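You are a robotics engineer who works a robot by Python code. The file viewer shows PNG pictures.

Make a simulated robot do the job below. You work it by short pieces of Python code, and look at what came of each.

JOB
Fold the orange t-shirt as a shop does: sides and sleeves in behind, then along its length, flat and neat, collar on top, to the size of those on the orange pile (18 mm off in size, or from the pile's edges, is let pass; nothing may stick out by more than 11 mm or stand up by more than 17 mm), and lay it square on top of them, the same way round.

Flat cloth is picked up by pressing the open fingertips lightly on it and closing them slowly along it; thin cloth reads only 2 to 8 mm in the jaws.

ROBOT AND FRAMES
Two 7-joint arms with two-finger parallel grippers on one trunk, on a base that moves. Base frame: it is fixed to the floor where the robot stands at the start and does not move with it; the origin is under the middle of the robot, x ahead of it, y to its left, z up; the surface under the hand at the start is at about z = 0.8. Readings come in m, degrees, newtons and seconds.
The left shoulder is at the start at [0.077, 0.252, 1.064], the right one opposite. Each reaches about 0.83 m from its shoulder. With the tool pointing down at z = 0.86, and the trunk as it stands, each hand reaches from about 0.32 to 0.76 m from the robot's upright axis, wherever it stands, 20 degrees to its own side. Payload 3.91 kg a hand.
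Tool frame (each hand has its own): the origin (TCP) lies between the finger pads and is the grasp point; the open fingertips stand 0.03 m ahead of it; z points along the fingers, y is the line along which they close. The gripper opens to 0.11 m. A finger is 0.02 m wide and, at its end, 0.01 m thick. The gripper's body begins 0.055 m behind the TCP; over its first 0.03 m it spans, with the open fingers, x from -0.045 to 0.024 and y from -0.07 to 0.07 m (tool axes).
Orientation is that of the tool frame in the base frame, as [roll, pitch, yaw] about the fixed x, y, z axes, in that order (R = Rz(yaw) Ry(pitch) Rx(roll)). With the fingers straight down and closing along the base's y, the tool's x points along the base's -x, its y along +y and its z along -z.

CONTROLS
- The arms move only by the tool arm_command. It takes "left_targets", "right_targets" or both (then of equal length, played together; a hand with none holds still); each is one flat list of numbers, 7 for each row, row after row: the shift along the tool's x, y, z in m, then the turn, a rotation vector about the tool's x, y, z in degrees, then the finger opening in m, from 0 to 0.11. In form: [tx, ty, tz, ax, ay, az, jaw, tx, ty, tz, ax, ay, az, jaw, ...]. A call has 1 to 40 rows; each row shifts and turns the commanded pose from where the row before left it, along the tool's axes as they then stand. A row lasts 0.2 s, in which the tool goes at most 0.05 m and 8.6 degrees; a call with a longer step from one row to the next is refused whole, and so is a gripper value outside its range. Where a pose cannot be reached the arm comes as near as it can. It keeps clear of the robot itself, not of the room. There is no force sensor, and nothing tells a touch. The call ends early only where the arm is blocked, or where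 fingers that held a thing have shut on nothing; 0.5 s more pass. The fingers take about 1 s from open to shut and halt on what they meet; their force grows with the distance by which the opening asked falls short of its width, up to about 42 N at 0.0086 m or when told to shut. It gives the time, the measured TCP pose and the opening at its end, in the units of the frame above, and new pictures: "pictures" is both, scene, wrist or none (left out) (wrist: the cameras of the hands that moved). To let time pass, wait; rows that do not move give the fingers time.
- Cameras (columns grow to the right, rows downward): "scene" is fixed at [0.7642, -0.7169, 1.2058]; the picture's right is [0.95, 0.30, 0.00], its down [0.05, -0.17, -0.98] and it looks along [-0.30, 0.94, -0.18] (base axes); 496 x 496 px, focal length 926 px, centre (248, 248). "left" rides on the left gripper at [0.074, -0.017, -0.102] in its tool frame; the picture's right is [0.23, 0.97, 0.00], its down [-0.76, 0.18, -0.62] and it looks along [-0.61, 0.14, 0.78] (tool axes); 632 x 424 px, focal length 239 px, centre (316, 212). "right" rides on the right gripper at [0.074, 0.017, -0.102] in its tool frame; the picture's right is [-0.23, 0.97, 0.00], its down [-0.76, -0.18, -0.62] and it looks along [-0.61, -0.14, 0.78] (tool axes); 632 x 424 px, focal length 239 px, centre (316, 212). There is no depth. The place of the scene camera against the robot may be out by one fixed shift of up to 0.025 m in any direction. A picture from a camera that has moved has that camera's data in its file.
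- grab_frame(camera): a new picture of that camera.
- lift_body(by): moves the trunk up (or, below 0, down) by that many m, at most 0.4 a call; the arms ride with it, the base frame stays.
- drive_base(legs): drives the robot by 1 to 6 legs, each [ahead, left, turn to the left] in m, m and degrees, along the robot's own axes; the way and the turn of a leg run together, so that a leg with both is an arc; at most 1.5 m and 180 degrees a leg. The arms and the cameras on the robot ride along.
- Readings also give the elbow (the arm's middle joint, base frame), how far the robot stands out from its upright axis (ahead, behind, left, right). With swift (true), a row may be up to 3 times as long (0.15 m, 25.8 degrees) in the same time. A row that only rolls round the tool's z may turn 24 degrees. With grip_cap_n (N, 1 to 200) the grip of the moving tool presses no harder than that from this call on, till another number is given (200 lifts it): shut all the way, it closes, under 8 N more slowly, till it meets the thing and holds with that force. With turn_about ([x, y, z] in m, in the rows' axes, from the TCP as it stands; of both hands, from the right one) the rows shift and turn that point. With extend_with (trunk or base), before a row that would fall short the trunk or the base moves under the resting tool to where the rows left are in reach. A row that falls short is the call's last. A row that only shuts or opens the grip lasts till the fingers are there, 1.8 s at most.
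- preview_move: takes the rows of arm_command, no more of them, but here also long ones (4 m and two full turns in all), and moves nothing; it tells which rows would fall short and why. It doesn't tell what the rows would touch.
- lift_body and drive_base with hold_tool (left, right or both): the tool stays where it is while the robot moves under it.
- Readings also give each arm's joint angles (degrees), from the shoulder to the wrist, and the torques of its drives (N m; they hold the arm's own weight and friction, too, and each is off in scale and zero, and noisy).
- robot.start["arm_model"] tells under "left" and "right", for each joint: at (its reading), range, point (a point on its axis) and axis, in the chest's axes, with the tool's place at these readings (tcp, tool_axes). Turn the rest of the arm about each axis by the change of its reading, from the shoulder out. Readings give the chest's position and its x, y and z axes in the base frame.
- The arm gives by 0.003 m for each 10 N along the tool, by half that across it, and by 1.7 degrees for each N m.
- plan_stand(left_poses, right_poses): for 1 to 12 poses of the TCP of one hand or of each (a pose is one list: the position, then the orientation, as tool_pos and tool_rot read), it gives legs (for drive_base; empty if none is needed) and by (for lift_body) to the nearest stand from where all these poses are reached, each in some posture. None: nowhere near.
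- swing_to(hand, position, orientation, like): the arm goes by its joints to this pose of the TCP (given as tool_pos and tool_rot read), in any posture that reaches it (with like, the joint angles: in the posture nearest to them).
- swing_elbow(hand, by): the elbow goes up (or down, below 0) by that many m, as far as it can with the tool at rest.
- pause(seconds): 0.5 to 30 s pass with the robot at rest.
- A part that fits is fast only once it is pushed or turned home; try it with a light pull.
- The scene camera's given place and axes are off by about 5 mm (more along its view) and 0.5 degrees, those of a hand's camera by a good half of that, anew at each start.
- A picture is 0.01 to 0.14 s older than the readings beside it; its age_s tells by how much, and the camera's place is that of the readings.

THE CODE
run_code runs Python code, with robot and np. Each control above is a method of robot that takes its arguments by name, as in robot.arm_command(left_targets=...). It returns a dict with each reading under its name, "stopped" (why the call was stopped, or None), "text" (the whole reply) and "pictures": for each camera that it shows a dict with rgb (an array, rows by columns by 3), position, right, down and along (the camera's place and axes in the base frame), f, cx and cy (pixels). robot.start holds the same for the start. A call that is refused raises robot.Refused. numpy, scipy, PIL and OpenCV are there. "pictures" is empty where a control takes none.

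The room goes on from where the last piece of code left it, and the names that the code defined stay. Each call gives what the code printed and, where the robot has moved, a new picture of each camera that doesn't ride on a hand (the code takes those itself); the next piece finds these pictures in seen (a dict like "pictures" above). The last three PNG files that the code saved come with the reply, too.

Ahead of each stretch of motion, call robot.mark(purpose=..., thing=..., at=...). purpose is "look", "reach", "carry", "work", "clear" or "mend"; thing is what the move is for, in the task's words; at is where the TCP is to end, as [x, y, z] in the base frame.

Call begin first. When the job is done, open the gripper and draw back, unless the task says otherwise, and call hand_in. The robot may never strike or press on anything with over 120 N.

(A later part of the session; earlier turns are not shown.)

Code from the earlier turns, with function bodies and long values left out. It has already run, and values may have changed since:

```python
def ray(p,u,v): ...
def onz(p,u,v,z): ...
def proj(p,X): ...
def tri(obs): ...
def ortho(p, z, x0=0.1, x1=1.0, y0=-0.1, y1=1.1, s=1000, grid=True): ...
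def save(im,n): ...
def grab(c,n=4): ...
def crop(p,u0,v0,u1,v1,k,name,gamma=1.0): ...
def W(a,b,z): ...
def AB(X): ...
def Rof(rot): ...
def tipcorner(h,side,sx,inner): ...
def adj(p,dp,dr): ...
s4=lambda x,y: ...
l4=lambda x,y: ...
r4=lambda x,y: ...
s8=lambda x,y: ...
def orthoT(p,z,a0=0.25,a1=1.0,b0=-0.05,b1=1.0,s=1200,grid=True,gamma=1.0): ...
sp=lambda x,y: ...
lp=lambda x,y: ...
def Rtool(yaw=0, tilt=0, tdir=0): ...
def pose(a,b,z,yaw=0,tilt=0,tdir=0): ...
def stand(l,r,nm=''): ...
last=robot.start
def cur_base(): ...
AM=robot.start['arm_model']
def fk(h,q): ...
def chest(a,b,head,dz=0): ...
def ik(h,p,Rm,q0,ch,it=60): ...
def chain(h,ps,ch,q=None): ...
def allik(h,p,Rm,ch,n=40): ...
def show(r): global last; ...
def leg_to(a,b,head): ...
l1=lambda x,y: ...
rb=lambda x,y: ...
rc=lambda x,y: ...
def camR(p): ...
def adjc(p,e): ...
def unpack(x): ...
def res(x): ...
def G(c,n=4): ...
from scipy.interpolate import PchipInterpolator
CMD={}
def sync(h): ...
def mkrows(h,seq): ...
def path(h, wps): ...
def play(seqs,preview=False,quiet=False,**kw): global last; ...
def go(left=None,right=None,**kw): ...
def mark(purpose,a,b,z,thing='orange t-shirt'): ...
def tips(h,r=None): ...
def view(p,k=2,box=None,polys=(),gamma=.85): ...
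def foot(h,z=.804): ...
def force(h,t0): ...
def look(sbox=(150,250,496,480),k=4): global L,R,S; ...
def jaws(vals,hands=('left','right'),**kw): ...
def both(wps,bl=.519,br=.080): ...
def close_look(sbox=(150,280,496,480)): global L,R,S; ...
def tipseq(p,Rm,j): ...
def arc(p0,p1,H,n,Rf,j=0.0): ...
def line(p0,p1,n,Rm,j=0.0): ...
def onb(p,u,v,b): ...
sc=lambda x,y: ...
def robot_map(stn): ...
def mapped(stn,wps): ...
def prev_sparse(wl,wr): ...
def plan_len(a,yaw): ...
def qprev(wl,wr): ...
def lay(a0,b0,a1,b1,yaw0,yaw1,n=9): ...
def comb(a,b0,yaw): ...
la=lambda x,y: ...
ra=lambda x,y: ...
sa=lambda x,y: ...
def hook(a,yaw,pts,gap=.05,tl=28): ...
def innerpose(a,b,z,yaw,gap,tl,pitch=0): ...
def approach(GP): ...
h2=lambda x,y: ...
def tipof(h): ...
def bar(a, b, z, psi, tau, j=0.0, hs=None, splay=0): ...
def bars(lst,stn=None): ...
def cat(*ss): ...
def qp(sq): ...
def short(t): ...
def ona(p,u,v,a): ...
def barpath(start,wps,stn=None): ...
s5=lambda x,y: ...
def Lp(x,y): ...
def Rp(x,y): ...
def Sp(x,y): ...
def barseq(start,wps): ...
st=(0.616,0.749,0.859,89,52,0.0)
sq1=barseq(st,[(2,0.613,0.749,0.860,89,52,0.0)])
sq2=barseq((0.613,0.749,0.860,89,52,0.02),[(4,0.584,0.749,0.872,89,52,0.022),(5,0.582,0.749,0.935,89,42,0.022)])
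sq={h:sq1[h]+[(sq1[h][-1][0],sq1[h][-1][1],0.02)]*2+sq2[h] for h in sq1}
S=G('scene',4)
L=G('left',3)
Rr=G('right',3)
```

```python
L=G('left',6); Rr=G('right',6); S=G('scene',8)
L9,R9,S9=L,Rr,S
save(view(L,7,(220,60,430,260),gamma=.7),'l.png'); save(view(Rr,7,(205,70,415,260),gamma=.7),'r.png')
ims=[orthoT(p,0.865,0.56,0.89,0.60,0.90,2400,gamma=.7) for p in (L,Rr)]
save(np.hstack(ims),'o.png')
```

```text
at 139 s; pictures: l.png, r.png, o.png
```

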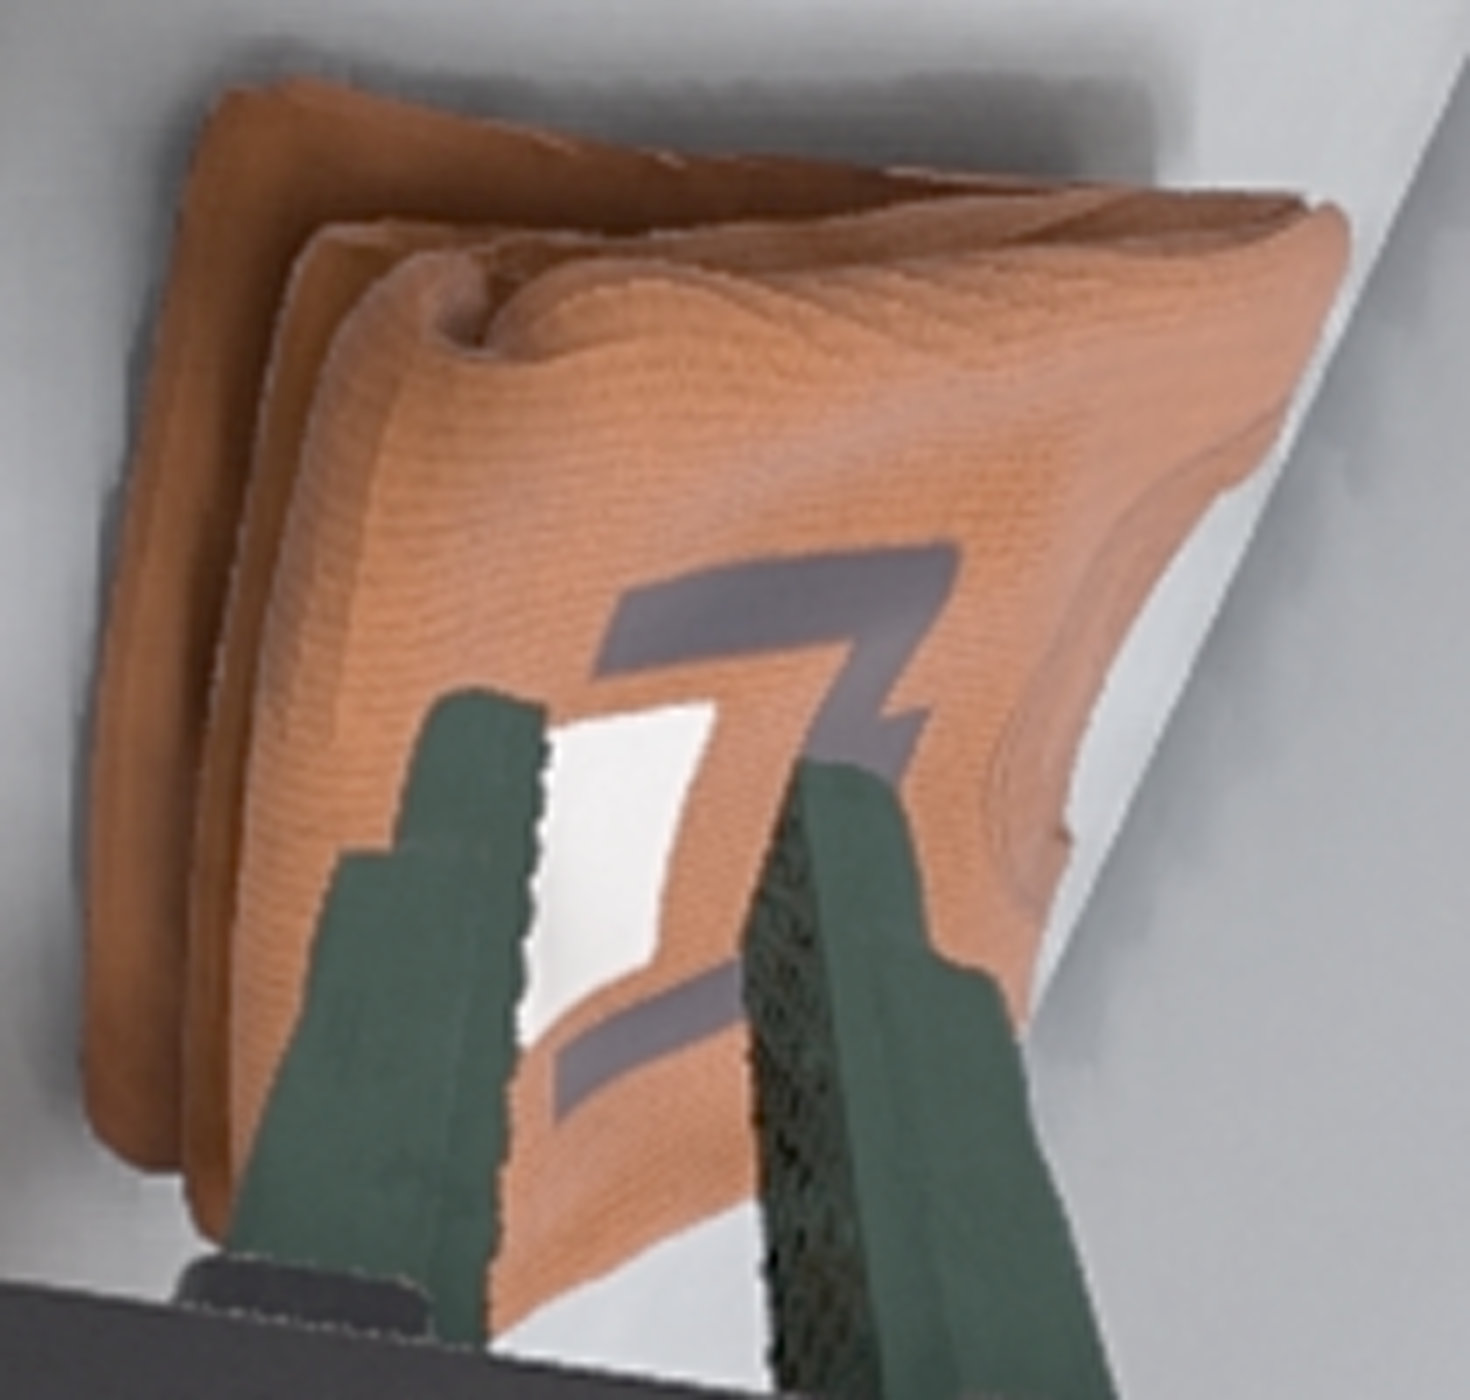

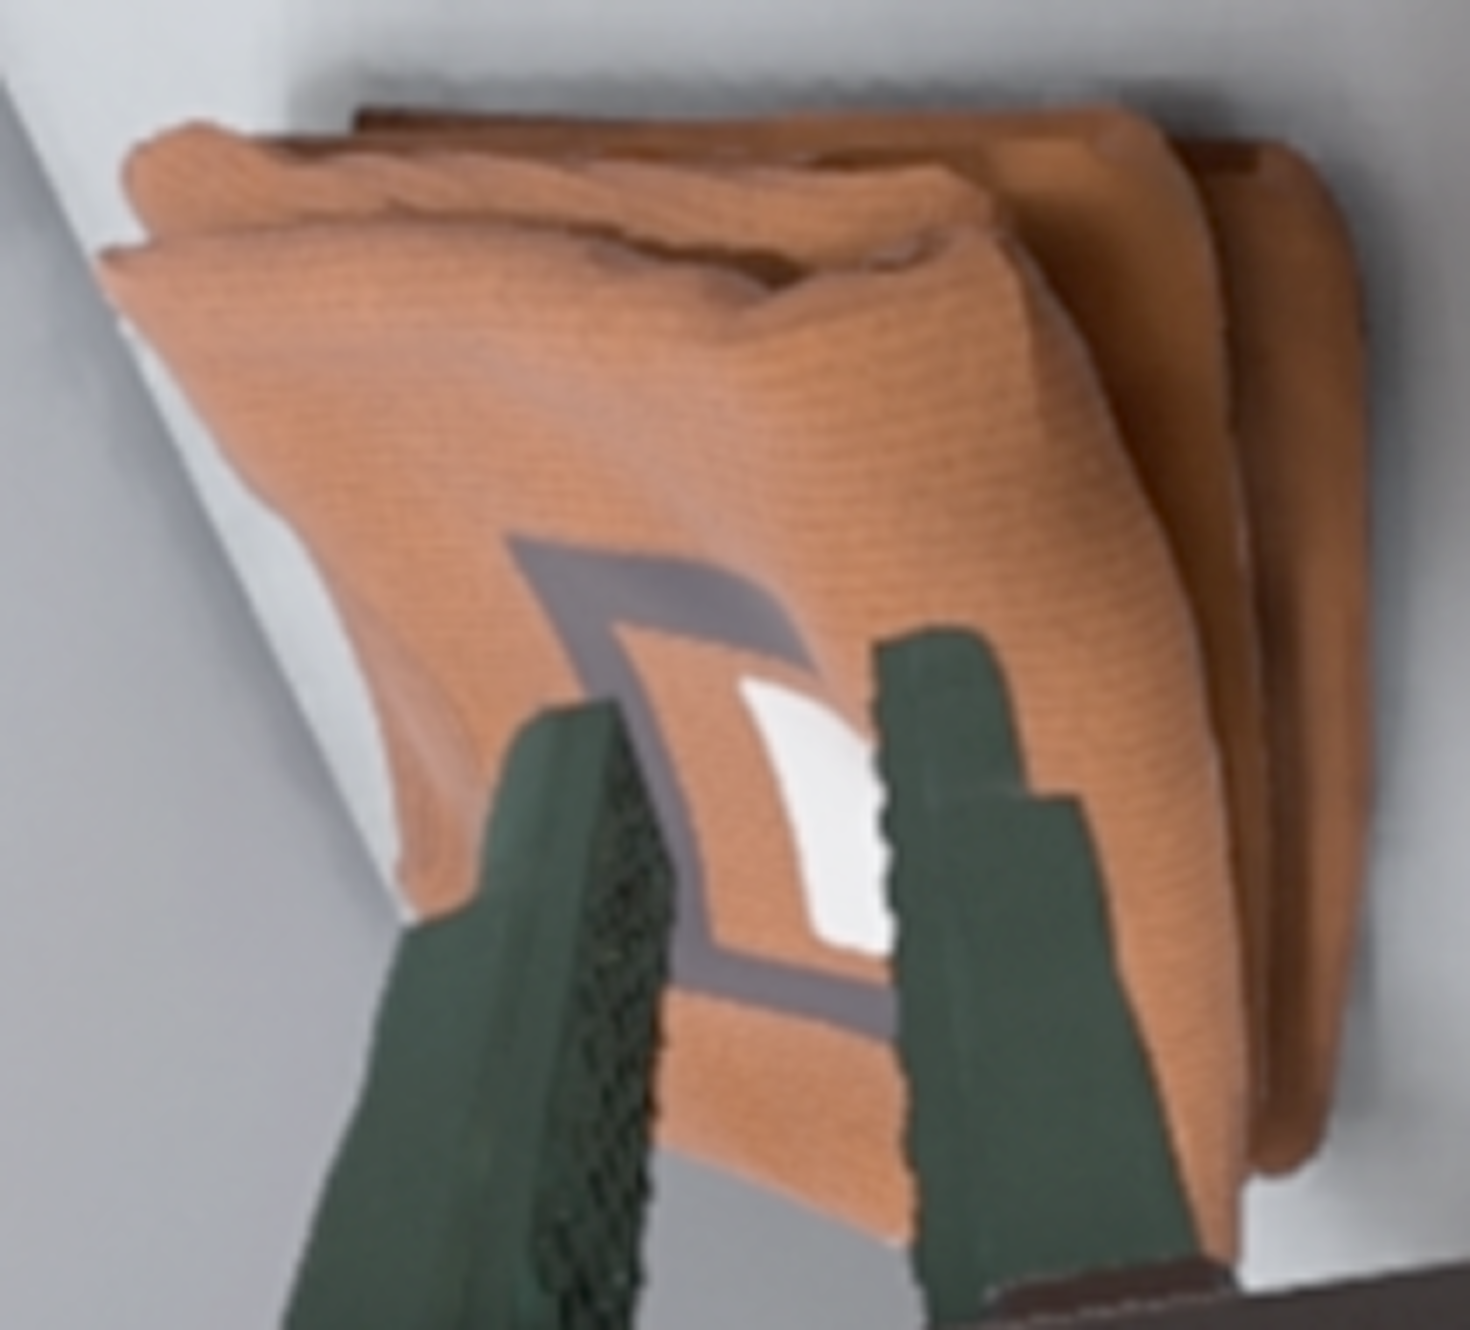

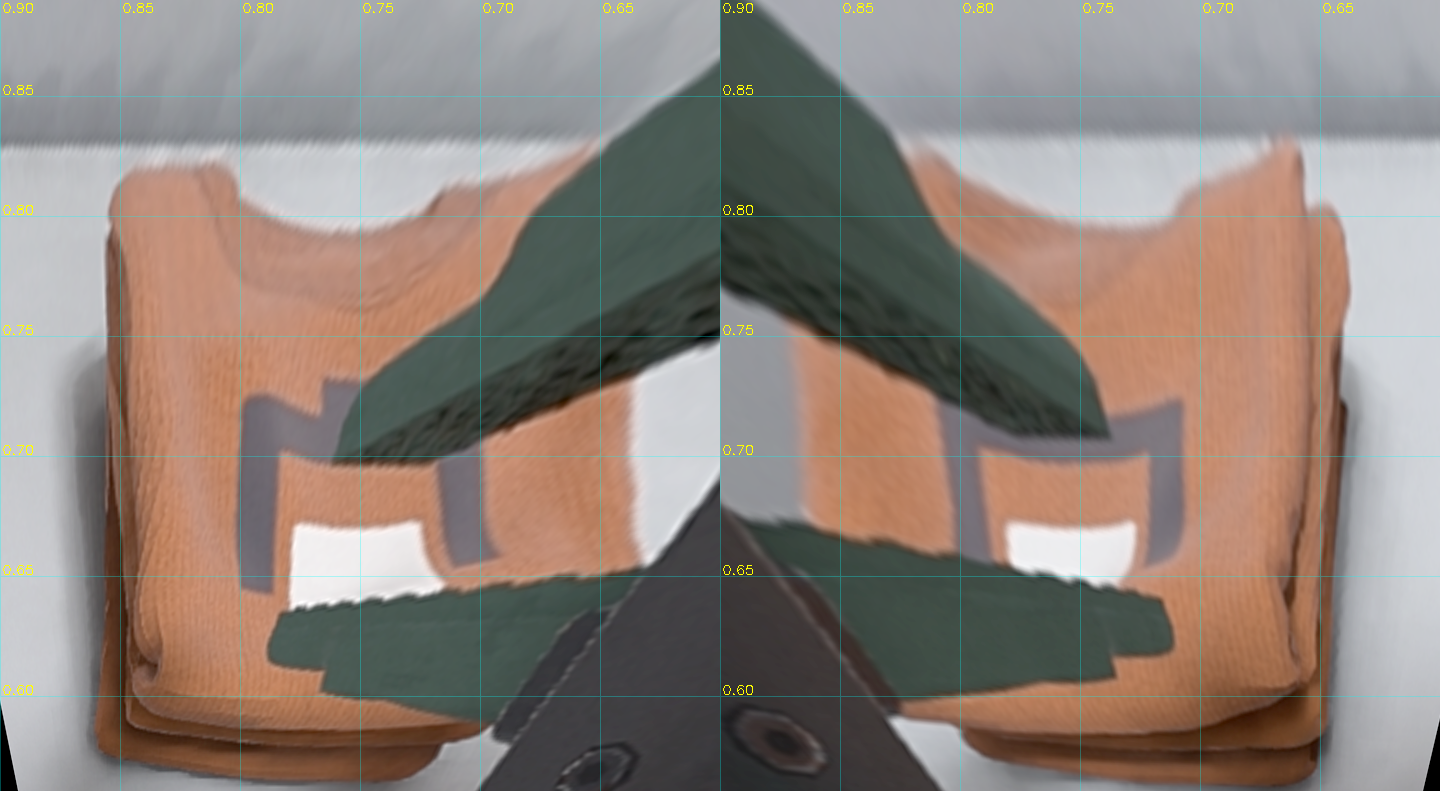

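```python
def Lp(x,y): return (220+x/7,60+y/7)
def Rp(x,y): return (205+x/7,70+y/7)
pts={'white TL':((718,703),(818,940),None),'white TR':((652,965),(742,678),(545,545)),'gray inner L':((852,640),(715,945),None),'leg R inner':((555,1050),(818,675),None),
 'gray outer R':(None,(505,537),(790,560)),'gray outer L':((960,545),None,(705,492)),'leg L bottom outer':((622,595),None,(428,505)),
 'fold R corner':(None,(990,228),(310,600)),'shoulder L':((1335,210),None,(1040,500)),'shoulder R':(None,(105,255),(1195,615)),'hem R':(None,(150,140),(1203,655)),'fold L':((440,345),None,(240,465))}
for n,(l,r_,s) in pts.items():
    obs=[]
    if l: obs.append((L,*Lp(*l)))
    if r_: obs.append((Rr,*Rp(*r_)))
    if s: obs.append((S,*Sp(*s)))
    X,e=tri(obs);print(n,AB(X).round(4),e)
save(view(S,10,(285,250,445,330),gamma=.6),'s.png')
```

```text
white TL [0.6694 0.7786 0.867 ] [array([0.1, 0. ]), array([ 0., -0.])]
white TR [0.6707 0.726  0.8667] [array([-0.1, -0. ]), array([-0.7,  0.2]), array([-0.2,  0.3])]
gray inner L [0.6963 0.7865 0.8693] [array([0.4, 0.1]), array([ 0.3, -0.1])]
leg R inner [0.6466 0.7187 0.8711] [array([0.1, 0. ]), array([ 0.1, -0.1])]
gray outer R [0.732  0.7107 0.8631] [array([-2.3,  1. ]), array([-0.9,  1.5])]
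gray outer L [0.7238 0.7984 0.866 ] [array([0.9, 0.2]), array([-0.3,  0.5])]
leg L bottom outer [0.6476 0.7979 0.8635] [array([0.7, 0.1]), array([-0.3,  0.3])]
fold R corner [0.6034 0.6573 0.8679] [array([ 0.8, -0.3]), array([ 0.3, -0.2])]
shoulder L [0.8279 0.8506 0.8537] [array([0.1, 0. ]), array([-0. ,  0.1])]
shoulder R [0.8288 0.6589 0.8621] [array([ 0.3, -0.2]), array([ 0.1, -0.2])]
hem R [0.8254 0.6435 0.8504] [array([-3.1,  1.5]), array([-1.2,  2.4])]
fold L [0.6011 0.8367 0.8693] [array([-2.6, -0.4]), array([ 0.8, -0.6])]
at 139 s; pictures: s.png
```

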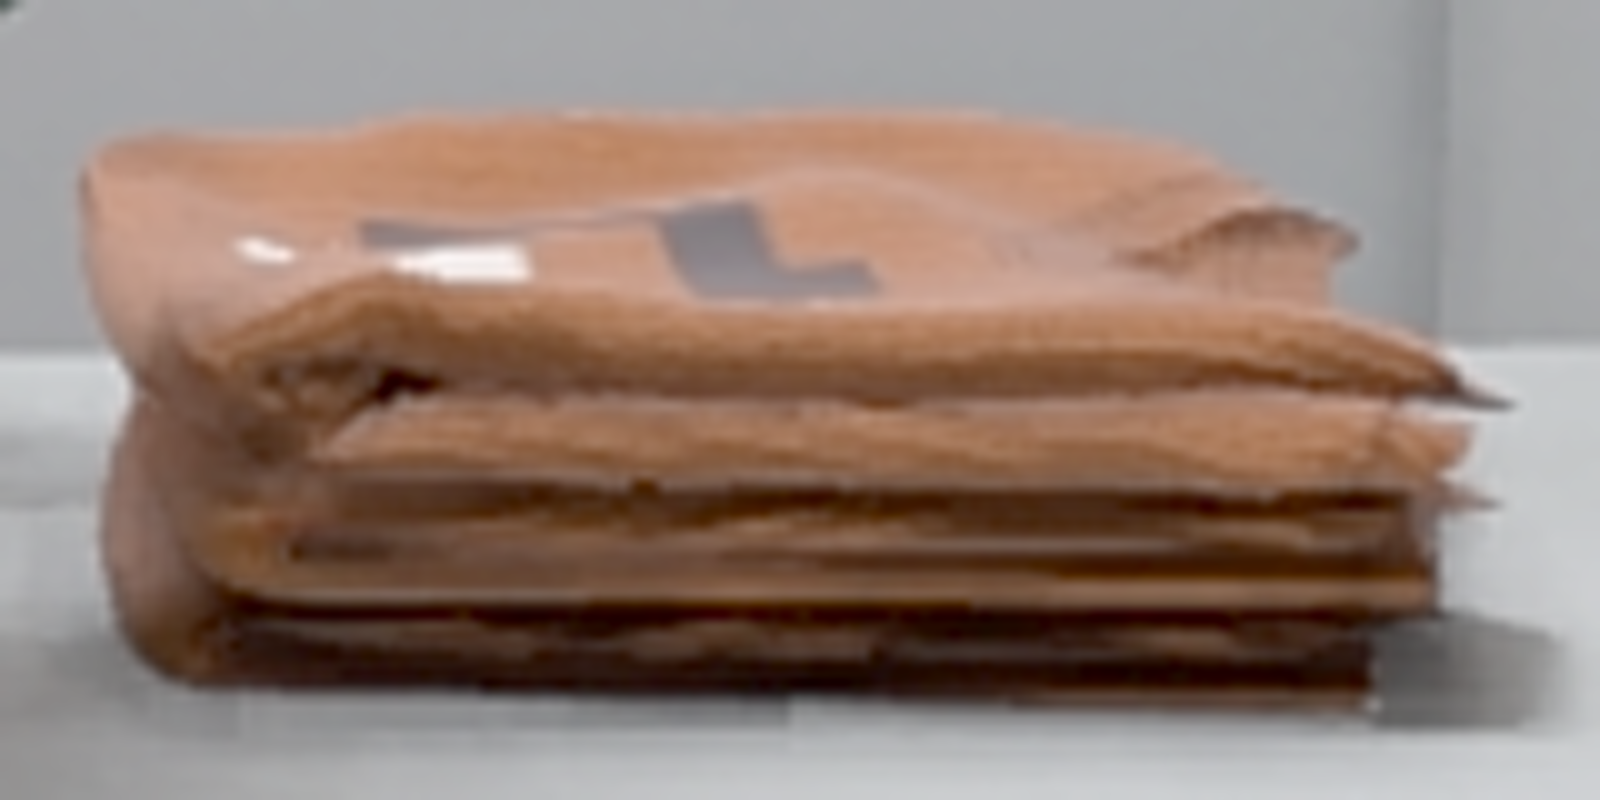

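```python
print(AB(L['position']),AB(Rr['position']))
for n,pl,zs in (('hem lobe',[(150,140),(200,122),(260,138)],(0.845,0.85)),('low half R',[(400,150),(600,155),(750,168),(930,168),(985,200)],(0.845,0.85)),('top half R',[(105,255),(200,238),(400,222),(600,238),(760,292),(900,262),(985,228)],(0.862,0.867)),('pile top R',[(360,108),(700,118),(1110,105)],(0.824,0.83))):
    for z in zs: print(n,z,[tuple(AB(onz(Rr,*Rp(*p),z))[:2].round(3).tolist()) for p in pl])
for n,pl,zs in (('low half L',[(1300,197),(1130,188),(900,203),(700,232),(440,252)],(0.845,0.852)),('top half L',[(1335,205),(1200,250),(1000,255),(760,272),(620,260),(520,295)],(0.856,0.868)),('pile top L',[(320,232),(400,220),(560,228)],(0.83,0.838)),('pile bot L',[(300,78),(550,142),(900,168)],(0.81,0.818))):
    for z in zs: print(n,z,[tuple(AB(onz(L,*Lp(*p),z))[:2].round(3).tolist()) for p in pl])
def silh(S):
    g=S['rgb'].astype(float);o=g[...,0]-g[...,2]
    out=[]
    for u in range(296,420,6):
        col=o[250:300,u-1:u+2].mean(1);th=0.5*(col[:4].mean()+np.percentile(col,80))
        i=np.argmax(col>th);v=250+i-1+(th-col[i-1])/(col[i]-col[i-1])+0.5
        out.append(onb(S,u+.5,v,0.825)[[0,2]])
    return np.array(out)
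s0=silh(S);print(s0.round(4).T)
```

```text
[0.48244913 0.89553925 1.02209904] [0.47985336 0.60689881 1.02073635]
hem lobe 0.845 [(0.826, 0.643), (0.804, 0.641), (0.785, 0.645)]
hem lobe 0.85 [(0.816, 0.642), (0.795, 0.64), (0.777, 0.644)]
low half R 0.845 [(0.743, 0.649), (0.693, 0.653), (0.663, 0.656), (0.631, 0.658), (0.623, 0.662)]
low half R 0.85 [(0.736, 0.648), (0.687, 0.652), (0.657, 0.655), (0.627, 0.656), (0.619, 0.66)]
top half R 0.862 [(0.83, 0.659), (0.79, 0.657), (0.725, 0.656), (0.678, 0.659), (0.649, 0.667), (0.623, 0.663), (0.61, 0.659)]
top half R 0.867 [(0.819, 0.657), (0.78, 0.655), (0.717, 0.654), (0.671, 0.657), (0.643, 0.665), (0.619, 0.661), (0.606, 0.658)]
pile top R 0.824 [(0.783, 0.647), (0.693, 0.654), (0.618, 0.657)]
pile top R 0.83 [(0.774, 0.646), (0.686, 0.653), (0.613, 0.656)]
low half L 0.845 [(0.829, 0.85), (0.768, 0.85), (0.707, 0.846), (0.665, 0.841), (0.621, 0.838)]
low half L 0.852 [(0.815, 0.852), (0.757, 0.852), (0.698, 0.848), (0.658, 0.843), (0.616, 0.841)]
top half L 0.856 [(0.822, 0.852), (0.78, 0.844), (0.721, 0.842), (0.667, 0.84), (0.641, 0.841), (0.625, 0.837)]
top half L 0.868 [(0.797, 0.855), (0.758, 0.847), (0.704, 0.846), (0.654, 0.844), (0.629, 0.845), (0.615, 0.841)]
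pile top L 0.83 [(0.614, 0.836), (0.626, 0.837), (0.653, 0.837)]
pile top L 0.838 [(0.608, 0.838), (0.62, 0.84), (0.646, 0.839)]
pile bot L 0.81 [(0.622, 0.848), (0.666, 0.843), (0.748, 0.842)]
pile bot L 0.818 [(0.617, 0.85), (0.659, 0.845), (0.738, 0.844)]
[[0.6028 0.6145 0.6262 0.6379 0.6496 0.6613 0.673  0.6848 0.6965 0.7082
  0.72   0.7317 0.7435 0.7552 0.767  0.7788 0.7906 0.8024 0.8143 0.8263
  0.8383]
 [0.8751 0.8766 0.8766 0.8767 0.8777 0.88   0.88   0.8802 0.8801 0.8797
  0.8796 0.88   0.8802 0.88   0.8796 0.878  0.8761 0.8742 0.8713 0.8639
  0.8567]]
at 139 s; pictures: none, as the robot has not moved
```

```python
def wp(n,a,b,z,Rm,j):
    p=AB(W(a,b,z)-0.03*Rm[:,2]);return (n,p[0],p[1],p[2],Rm,j)
RL=Rtool(-91,0,0);RRt=Rtool(89,30,-1)
sq={'left':path('left',[wp(7,0.695,0.828,0.905,RL,0.06),wp(4,0.695,0.828,0.854,RL,0.06)]),
    'right':path('right',[wp(7,0.645,0.672,0.91,RRt,0.0),wp(4,0.645,0.672,0.858,RRt,0.0)])}
print(qp(sq))
print({h:[j['range'] for j in robot.start['arm_model'][h]['joints']] if 'joints' in robot.start['arm_model'][h] else list(robot.start['arm_model'][h].keys()) for h in ('left','right')})
```

```text
every row is in reach
{'left': ['at', 'range', 'point', 'axis', 'slides', 'tcp', 'tool_axes'], 'right': ['at', 'range', 'point', 'axis', 'slides', 'tcp', 'tool_axes']}
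at 139 s; pictures: scene
```

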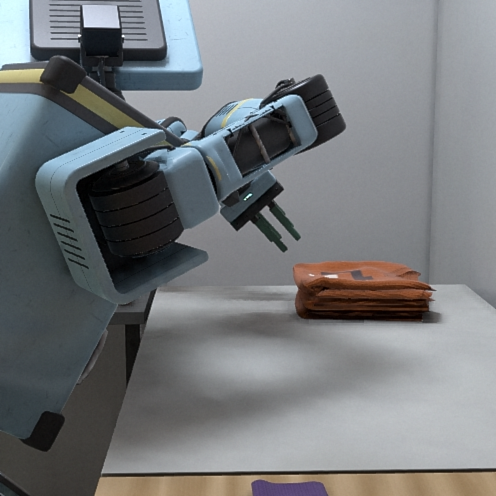

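```python
st=robot.start
ch=(np.array(last['chest position']) if 'chest position' in last else None,np.array(last['chest axes']).T)
print([k for k in last if 'chest' in k]); print(AM['left']['range'],AM['right']['range'])
```

```text
['chest position', 'chest axes']
[[-66.0, 170.0], [-23.0, 147.0], [-147.0, 147.0], [2.0, 144.0], [-164.0, 164.0], [-115.0, 115.0], [-172.0, 172.0]] [[-66.0, 170.0], [-23.0, 147.0], [-147.0, 147.0], [2.0, 144.0], [-164.0, 164.0], [-115.0, 115.0], [-172.0, 172.0]]
at 139 s; pictures: none, as the robot has not moved
```

```python
chain('left',[(0.695,0.828,0.935,-91,0,0),(0.695,0.828,0.884,-91,0,0),(0.73,0.828,0.884,-91,0,0),(0.80,0.875,0.87,-91,0,0),(0.80,0.855,0.87,-91,15,-90)],ch,last['left_joint angles'])
chain('right',[(0.63,0.672,0.935,89,30,-1),(0.63,0.672,0.884,89,30,-1),(0.72,0.67,0.90,55,15,20),(0.80,0.62,0.87,30,15,80),(0.80,0.64,0.87,0,20,90),(0.80,0.64,0.87,60,15,60),(0.80,0.64,0.87,89,20,30)],ch,last['right_joint angles'])
```

```text
left (0.695, 0.828, 0.935, -91, 0, 0) [129   8 -93  40  96 -94 -89] 0.000 0.0 [0.39 0.81 1.1 ]
left (0.695, 0.828, 0.884, -91, 0, 0) [124   9 -94  42  94 -90 -88] 0.000 0.0 [0.39 0.82 1.07]
left (0.73, 0.828, 0.884, -91, 0, 0) [123  -4 -92  18  92 -90 -99] 0.009 0.6 [0.42 0.75 1.07]
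left (0.8, 0.875, 0.87, -91, 0, 0) [ 122   -2  -92   18   92  -85 -101] 0.078 4.3 [0.42 0.76 1.06]
left (0.8, 0.855, 0.87, -91, 15, -90) [ 121    0  -85   18   99  -88 -103] 0.086 5.1 [0.41 0.77 1.06]
right (0.63, 0.672, 0.935, 89, 30, -1) [ 140   -1 -105   85  -98   89 -155] 0.000 0.0 [0.62 0.38 1.16]
right (0.63, 0.672, 0.884, 89, 30, -1) [ 136   -2 -109   85 -102   86 -152] 0.000 0.0 [0.62 0.39 1.13]
right (0.72, 0.67, 0.9, 55, 15, 20) [ 130    7  -99   70  -94   81 -142] 0.000 0.0 [0.65 0.35 1.1 ]
right (0.8, 0.62, 0.87, 30, 15, 80) [ 122   19  -91   63  -88   74 -137] 0.000 0.0 [0.68 0.29 1.06]
right (0.8, 0.64, 0.87, 0, 20, 90) [ 120   17  -88   59  -86   71 -110] 0.000 0.0 [0.67 0.29 1.05]
right (0.8, 0.64, 0.87, 60, 15, 60) [ 122   15  -93   61  -93   73 -164] 0.000 0.0 [0.67 0.31 1.06]
right (0.8, 0.64, 0.87, 89, 20, 30) [ 131   13 -109   67  -92   66 -170] 0.000 13.4 [0.66 0.31 1.11]
at 139 s; pictures: none, as the robot has not moved
```

```python
sq={'left':path('left',[wp(7,0.69,0.828,0.905,RL,0.06)]),
    'right':path('right',[wp(7,0.645,0.672,0.91,RRt,0.0)])}
print(qp(sq))
mark('reach',0.69,0.828,0.935)
r=play(sq)
t0={h:np.array(last[h+'_joint torques']) for h in ('left','right')}
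S=G('scene',4); L=G('left',4); Rr=G('right',4);L10,R10=L,Rr
save(view(S,7,(260,200,456,335),gamma=.6),'s.png')
save(view(L,2,None,gamma=.7),'l.png'); save(view(Rr,2,None,gamma=.7),'r.png')
```

```text
every row is in reach
t 140.4 stopped None
left [0.6894 0.827  0.935 ] [-179.7, 0.0, 109.0] gap 0.0602 q [128.1, 9.4, -90.5, 42.6, 93.6, -94.9, -87.2] tq [23.33, 0.72, 4.68, 0.08, -0.06, 0.05, -0.04] el [0.38 0.82 1.1 ]
right [0.6294 0.671  0.9361] [-149.9, -0.1, -71.0] gap 0.0 q [137.7, -0.4, -102.2, 84.9, -100.7, 92.1, -155.3] tq [18.08, 1.37, 8.06, -1.54, -0.62, 0.47, 0.09] el [0.62 0.38 1.15]
base [0.165 0.379] 29.4 chest [0.216 0.405 1.074] [0.74, 0.31, 0.34, 0.31]
left meas-cmd mm [-0.6 -1.   0. ] rot [-0.1  0.3 -0. ] gap 0.0602
right meas-cmd mm [-0.6 -1.3  0.1] rot [-0.1 -0.1  0. ] gap 0.0
at 140 s; pictures: scene, s.png, l.png, r.png
```

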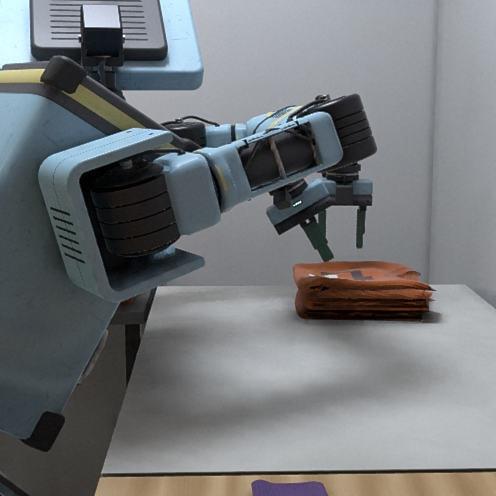

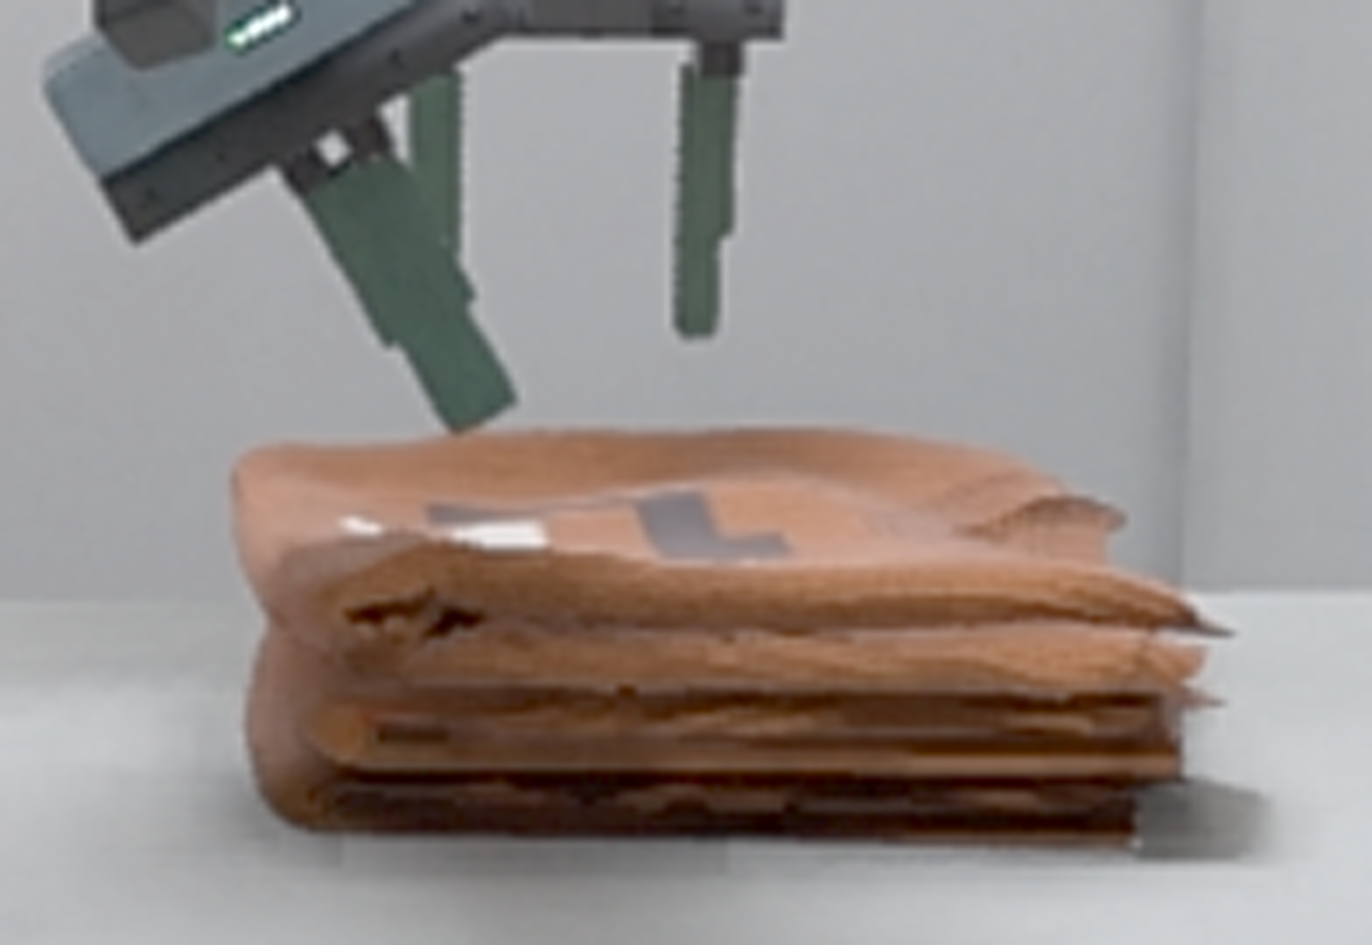

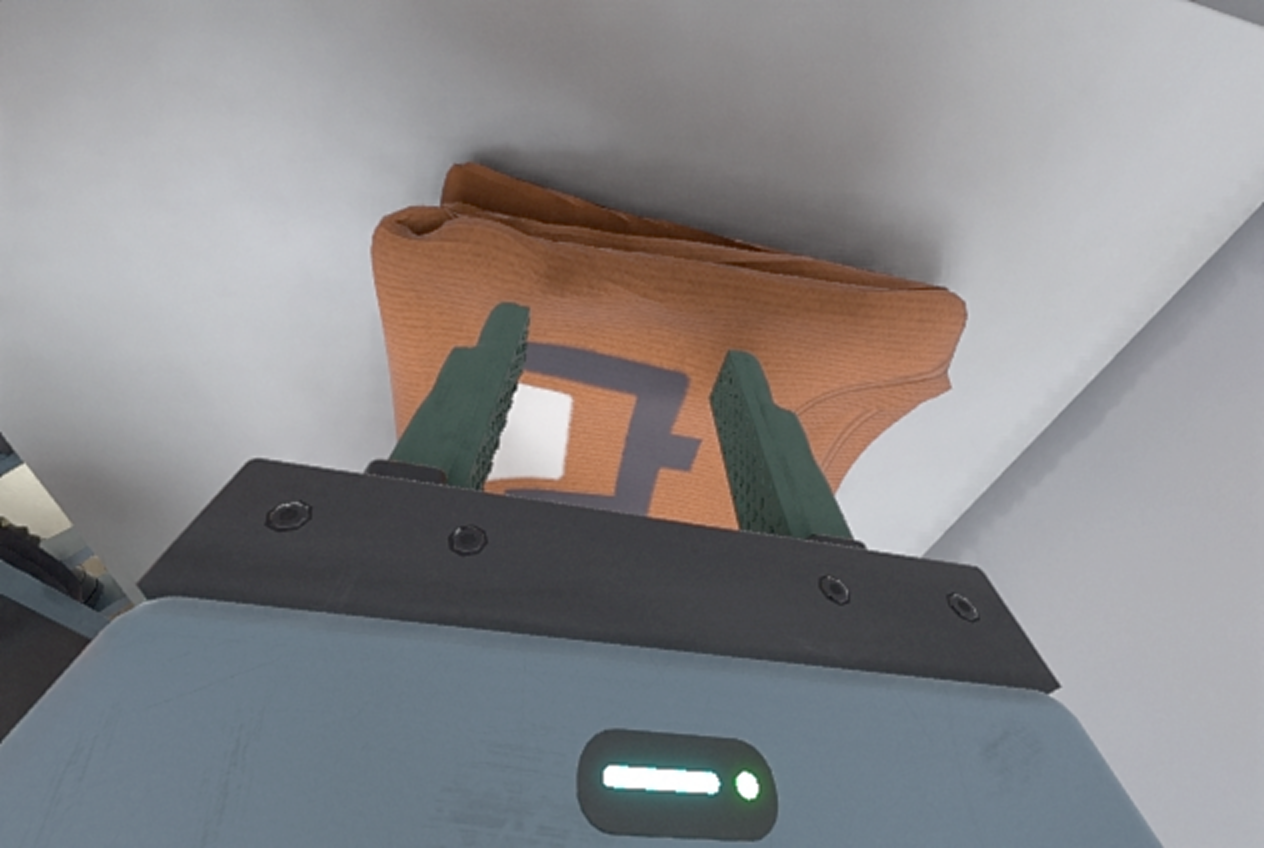

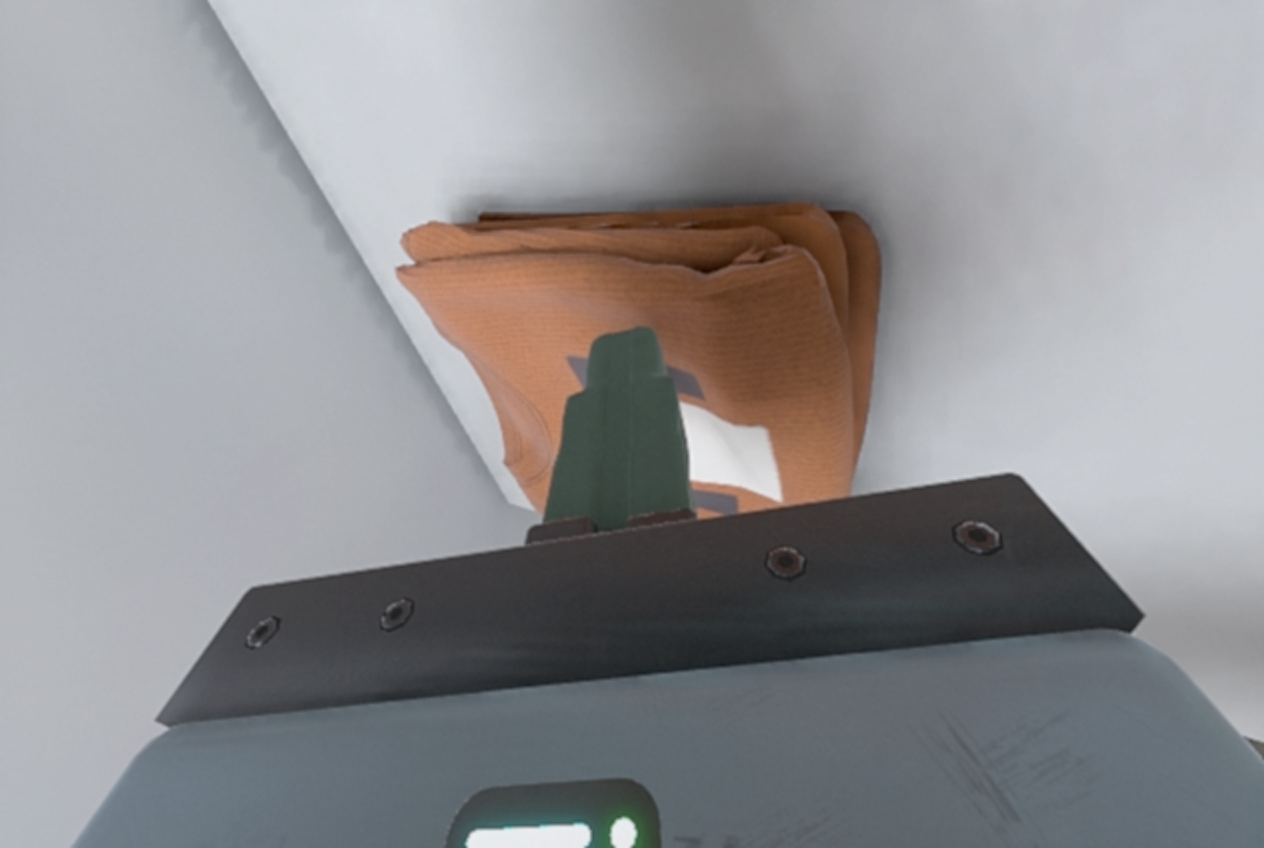

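```python
sq={'left':path('left',[wp(3,0.69,0.829,0.864,RL,0.06),wp(2,0.69,0.829,0.854,RL,0.06)]),
    'right':path('right',[wp(3,0.636,0.675,0.869,RRt,0.0),wp(2,0.636,0.675,0.859,RRt,0.0)])}
print(qp(sq))
mark('work',0.69,0.829,0.884)
r=play(sq)
print({h:force(h,t0) for h in t0})
S=G('scene',4); L=G('left',4); Rr=G('right',4)
save(view(S,7,(260,200,456,335),gamma=.6),'s.png')
save(view(L,2,None,gamma=.7),'l.png'); save(view(Rr,2,None,gamma=.7),'r.png')
```

```text
every row is in reach
t 141.8 stopped None
left [0.6896 0.8286 0.8844] [180.0, -0.2, 109.1] gap 0.0602 q [124.3, 10.4, -93.3, 44.7, 93.3, -89.6, -86.2] tq [21.48, 0.57, 4.85, 0.02, 0.11, -0.07, -0.09] el [0.38 0.82 1.07]
right [0.6207 0.6747 0.8853] [-149.8, -0.1, -71.0] gap 0.0 q [133.3, -2.2, -105.5, 85.2, -104.3, 89.2, -151.6] tq [17.17, 1.1, 7.76, -1.03, -0.49, 0.48, 0.05] el [0.62 0.39 1.12]
base [0.165 0.379] 29.4 chest [0.216 0.405 1.075] [0.74, 0.31, 0.35, 0.31]
left meas-cmd mm [-0.4 -0.4  0.4] rot [0.2 0.1 0.1] gap 0.0602
right meas-cmd mm [-0.3 -0.6  0.3] rot [-0.  -0.2  0. ] gap 0.0
{'left': array([0.1, 0.5, 2.5]), 'right': array([0.8, 0.6, 1.4])}
at 142 s; pictures: scene, s.png, l.png, r.png
```

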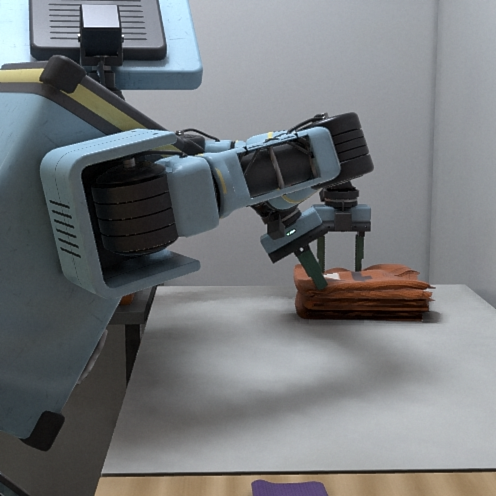

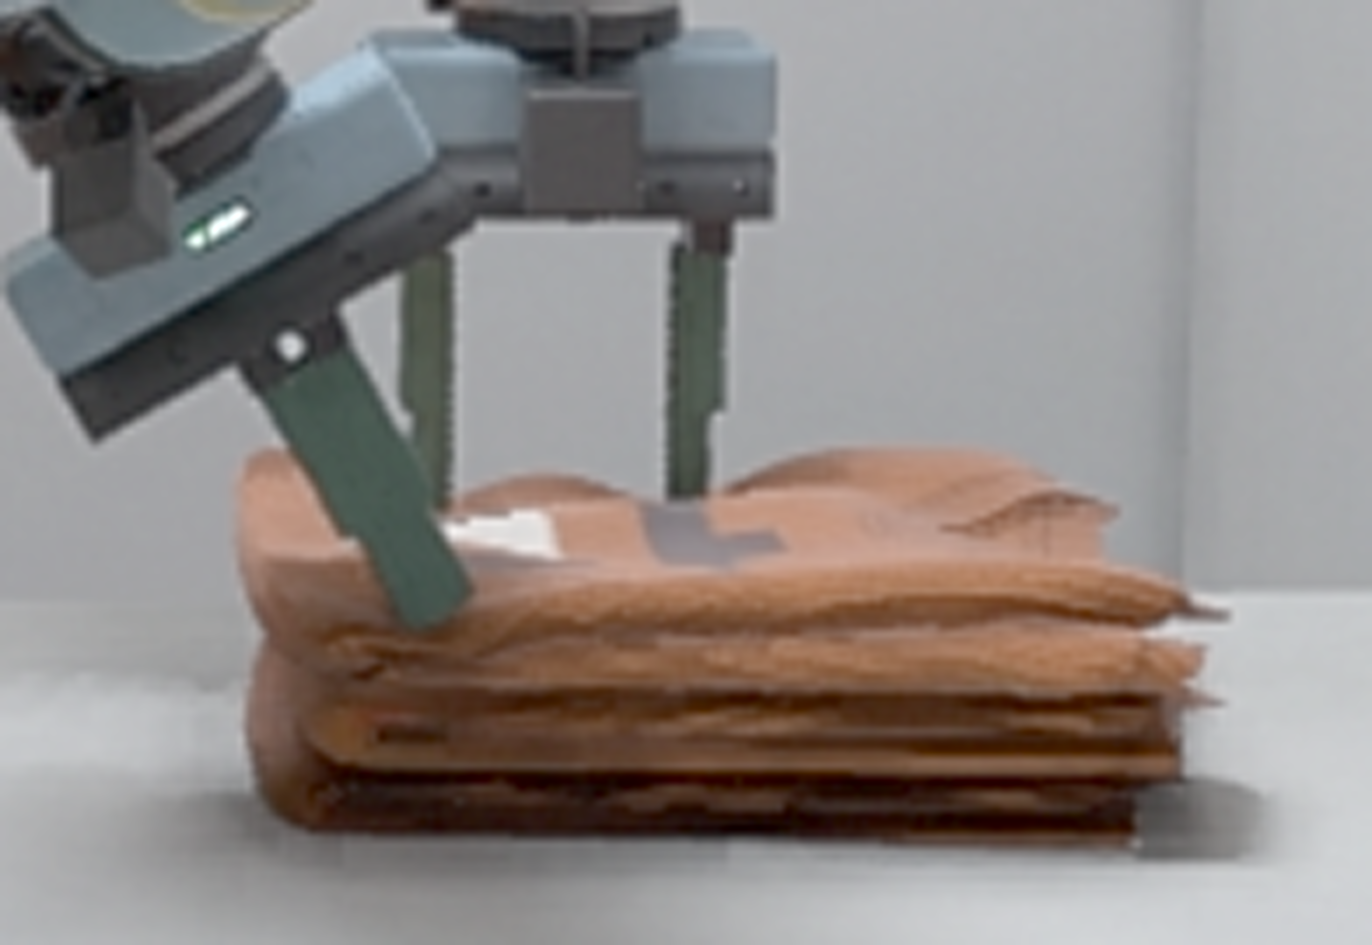

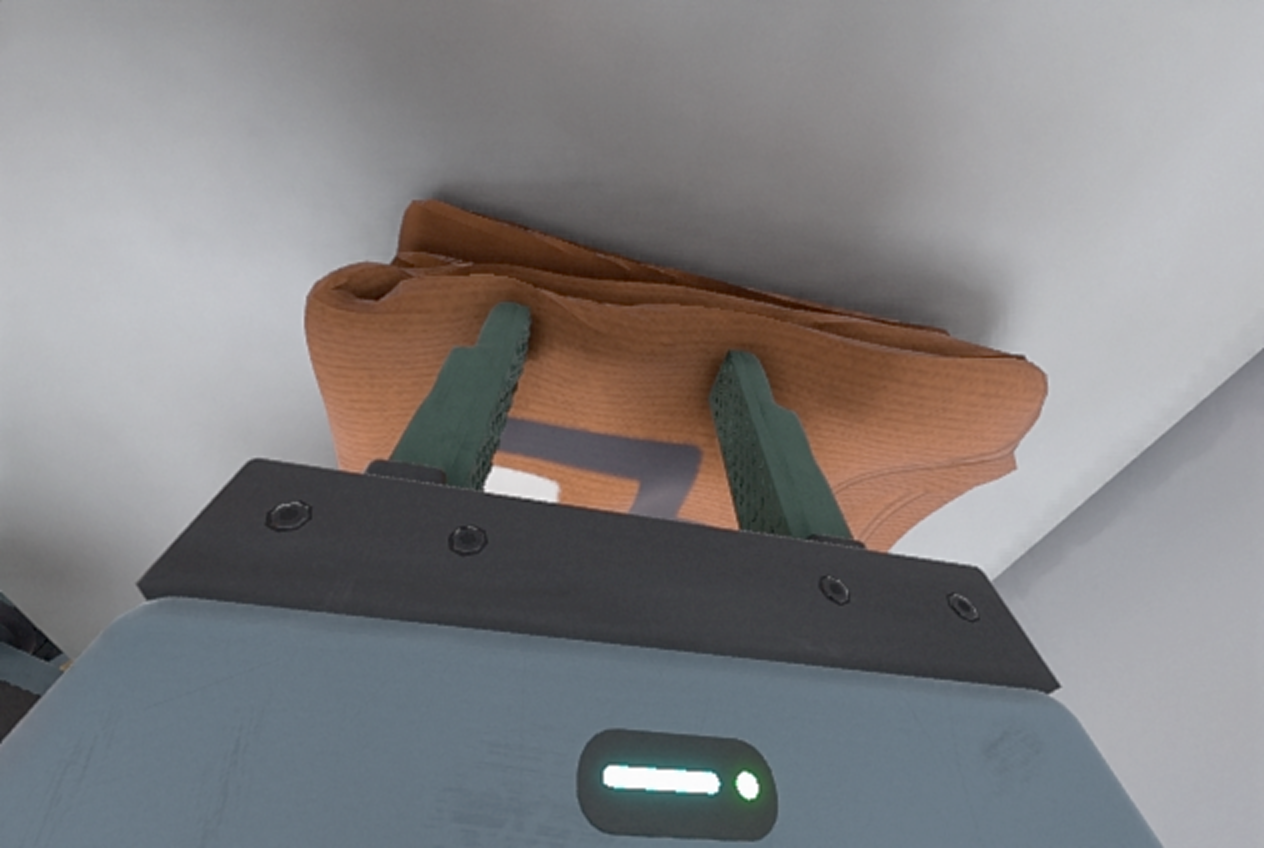

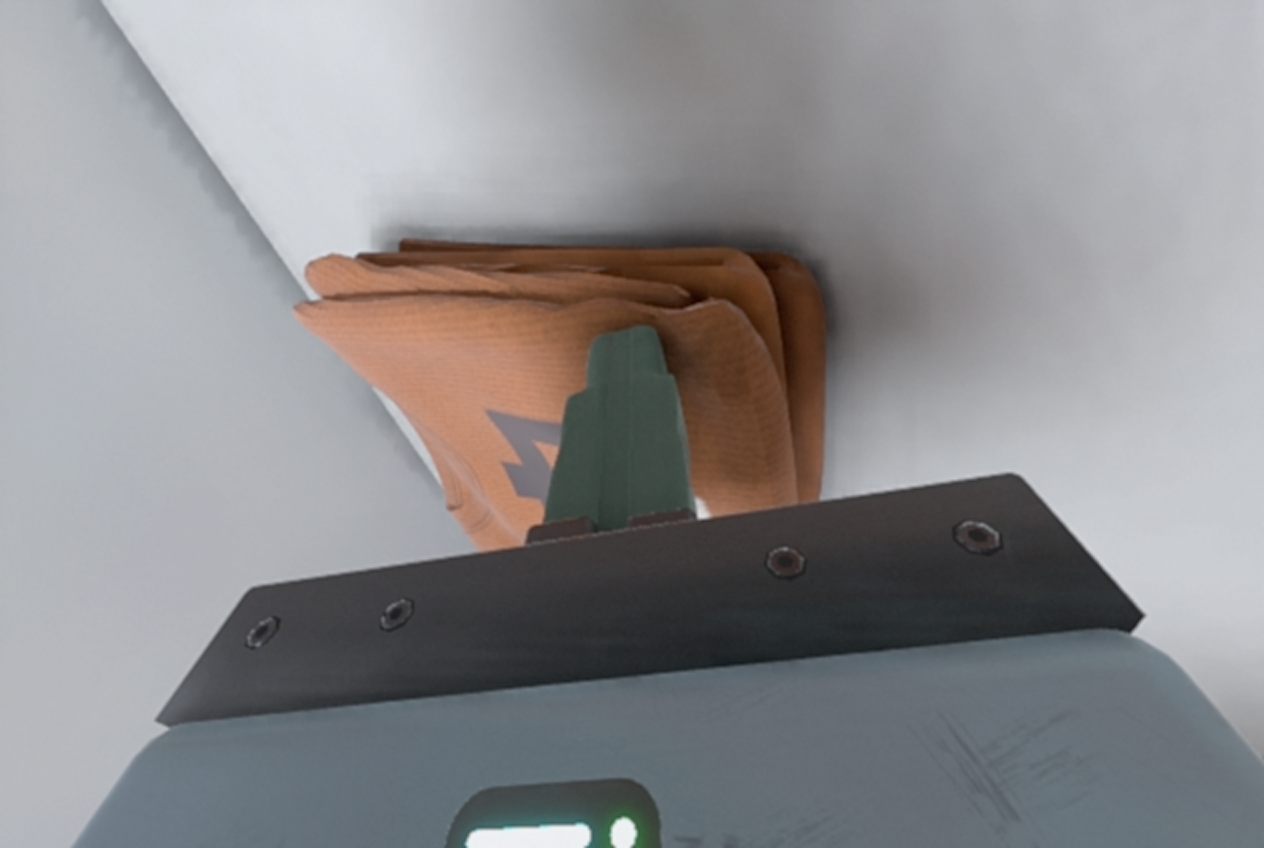

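```python
sq={'left':path('left',[wp(2,0.69,0.829,0.847,RL,0.06)]),
    'right':path('right',[wp(2,0.636,0.675,0.852,RRt,0.0)])}
mark('work',0.69,0.829,0.877)
r=play(sq)
print({h:force(h,t0) for h in t0})
S=G('scene',4)
save(view(S,7,(260,200,456,335),gamma=.6),'s.png')
```

```text
t 142.5 stopped None
left [0.6897 0.8285 0.8822] [179.9, -0.3, 109.1] gap 0.0602 q [124.0, 10.4, -93.2, 44.7, 93.0, -89.2, -86.2] tq [16.89, -0.3, 3.46, -0.07, 0.17, -0.05, -0.12] el [0.38 0.82 1.07]
right [0.6207 0.6746 0.8807] [-149.7, 0.1, -71.0] gap 0.0 q [132.8, -2.3, -105.9, 85.2, -104.8, 88.8, -151.2] tq [14.8, -0.09, 6.44, -0.39, 0.04, 0.34, 0.09] el [0.62 0.39 1.12]
base [0.165 0.379] 29.4 chest [0.215 0.405 1.075] [0.74, 0.31, 0.35, 0.31]
left meas-cmd mm [-0.3 -0.5  5.2] rot [0.3 0.  0.1] gap 0.0602
right meas-cmd mm [-0.3 -0.7  2.7] rot [ 0.2 -0.3 -0. ] gap 0.0
{'left': array([-1.3,  1.1, 10.3]), 'right': array([2.1, 0.4, 6.4])}
at 143 s; pictures: scene, s.png
```

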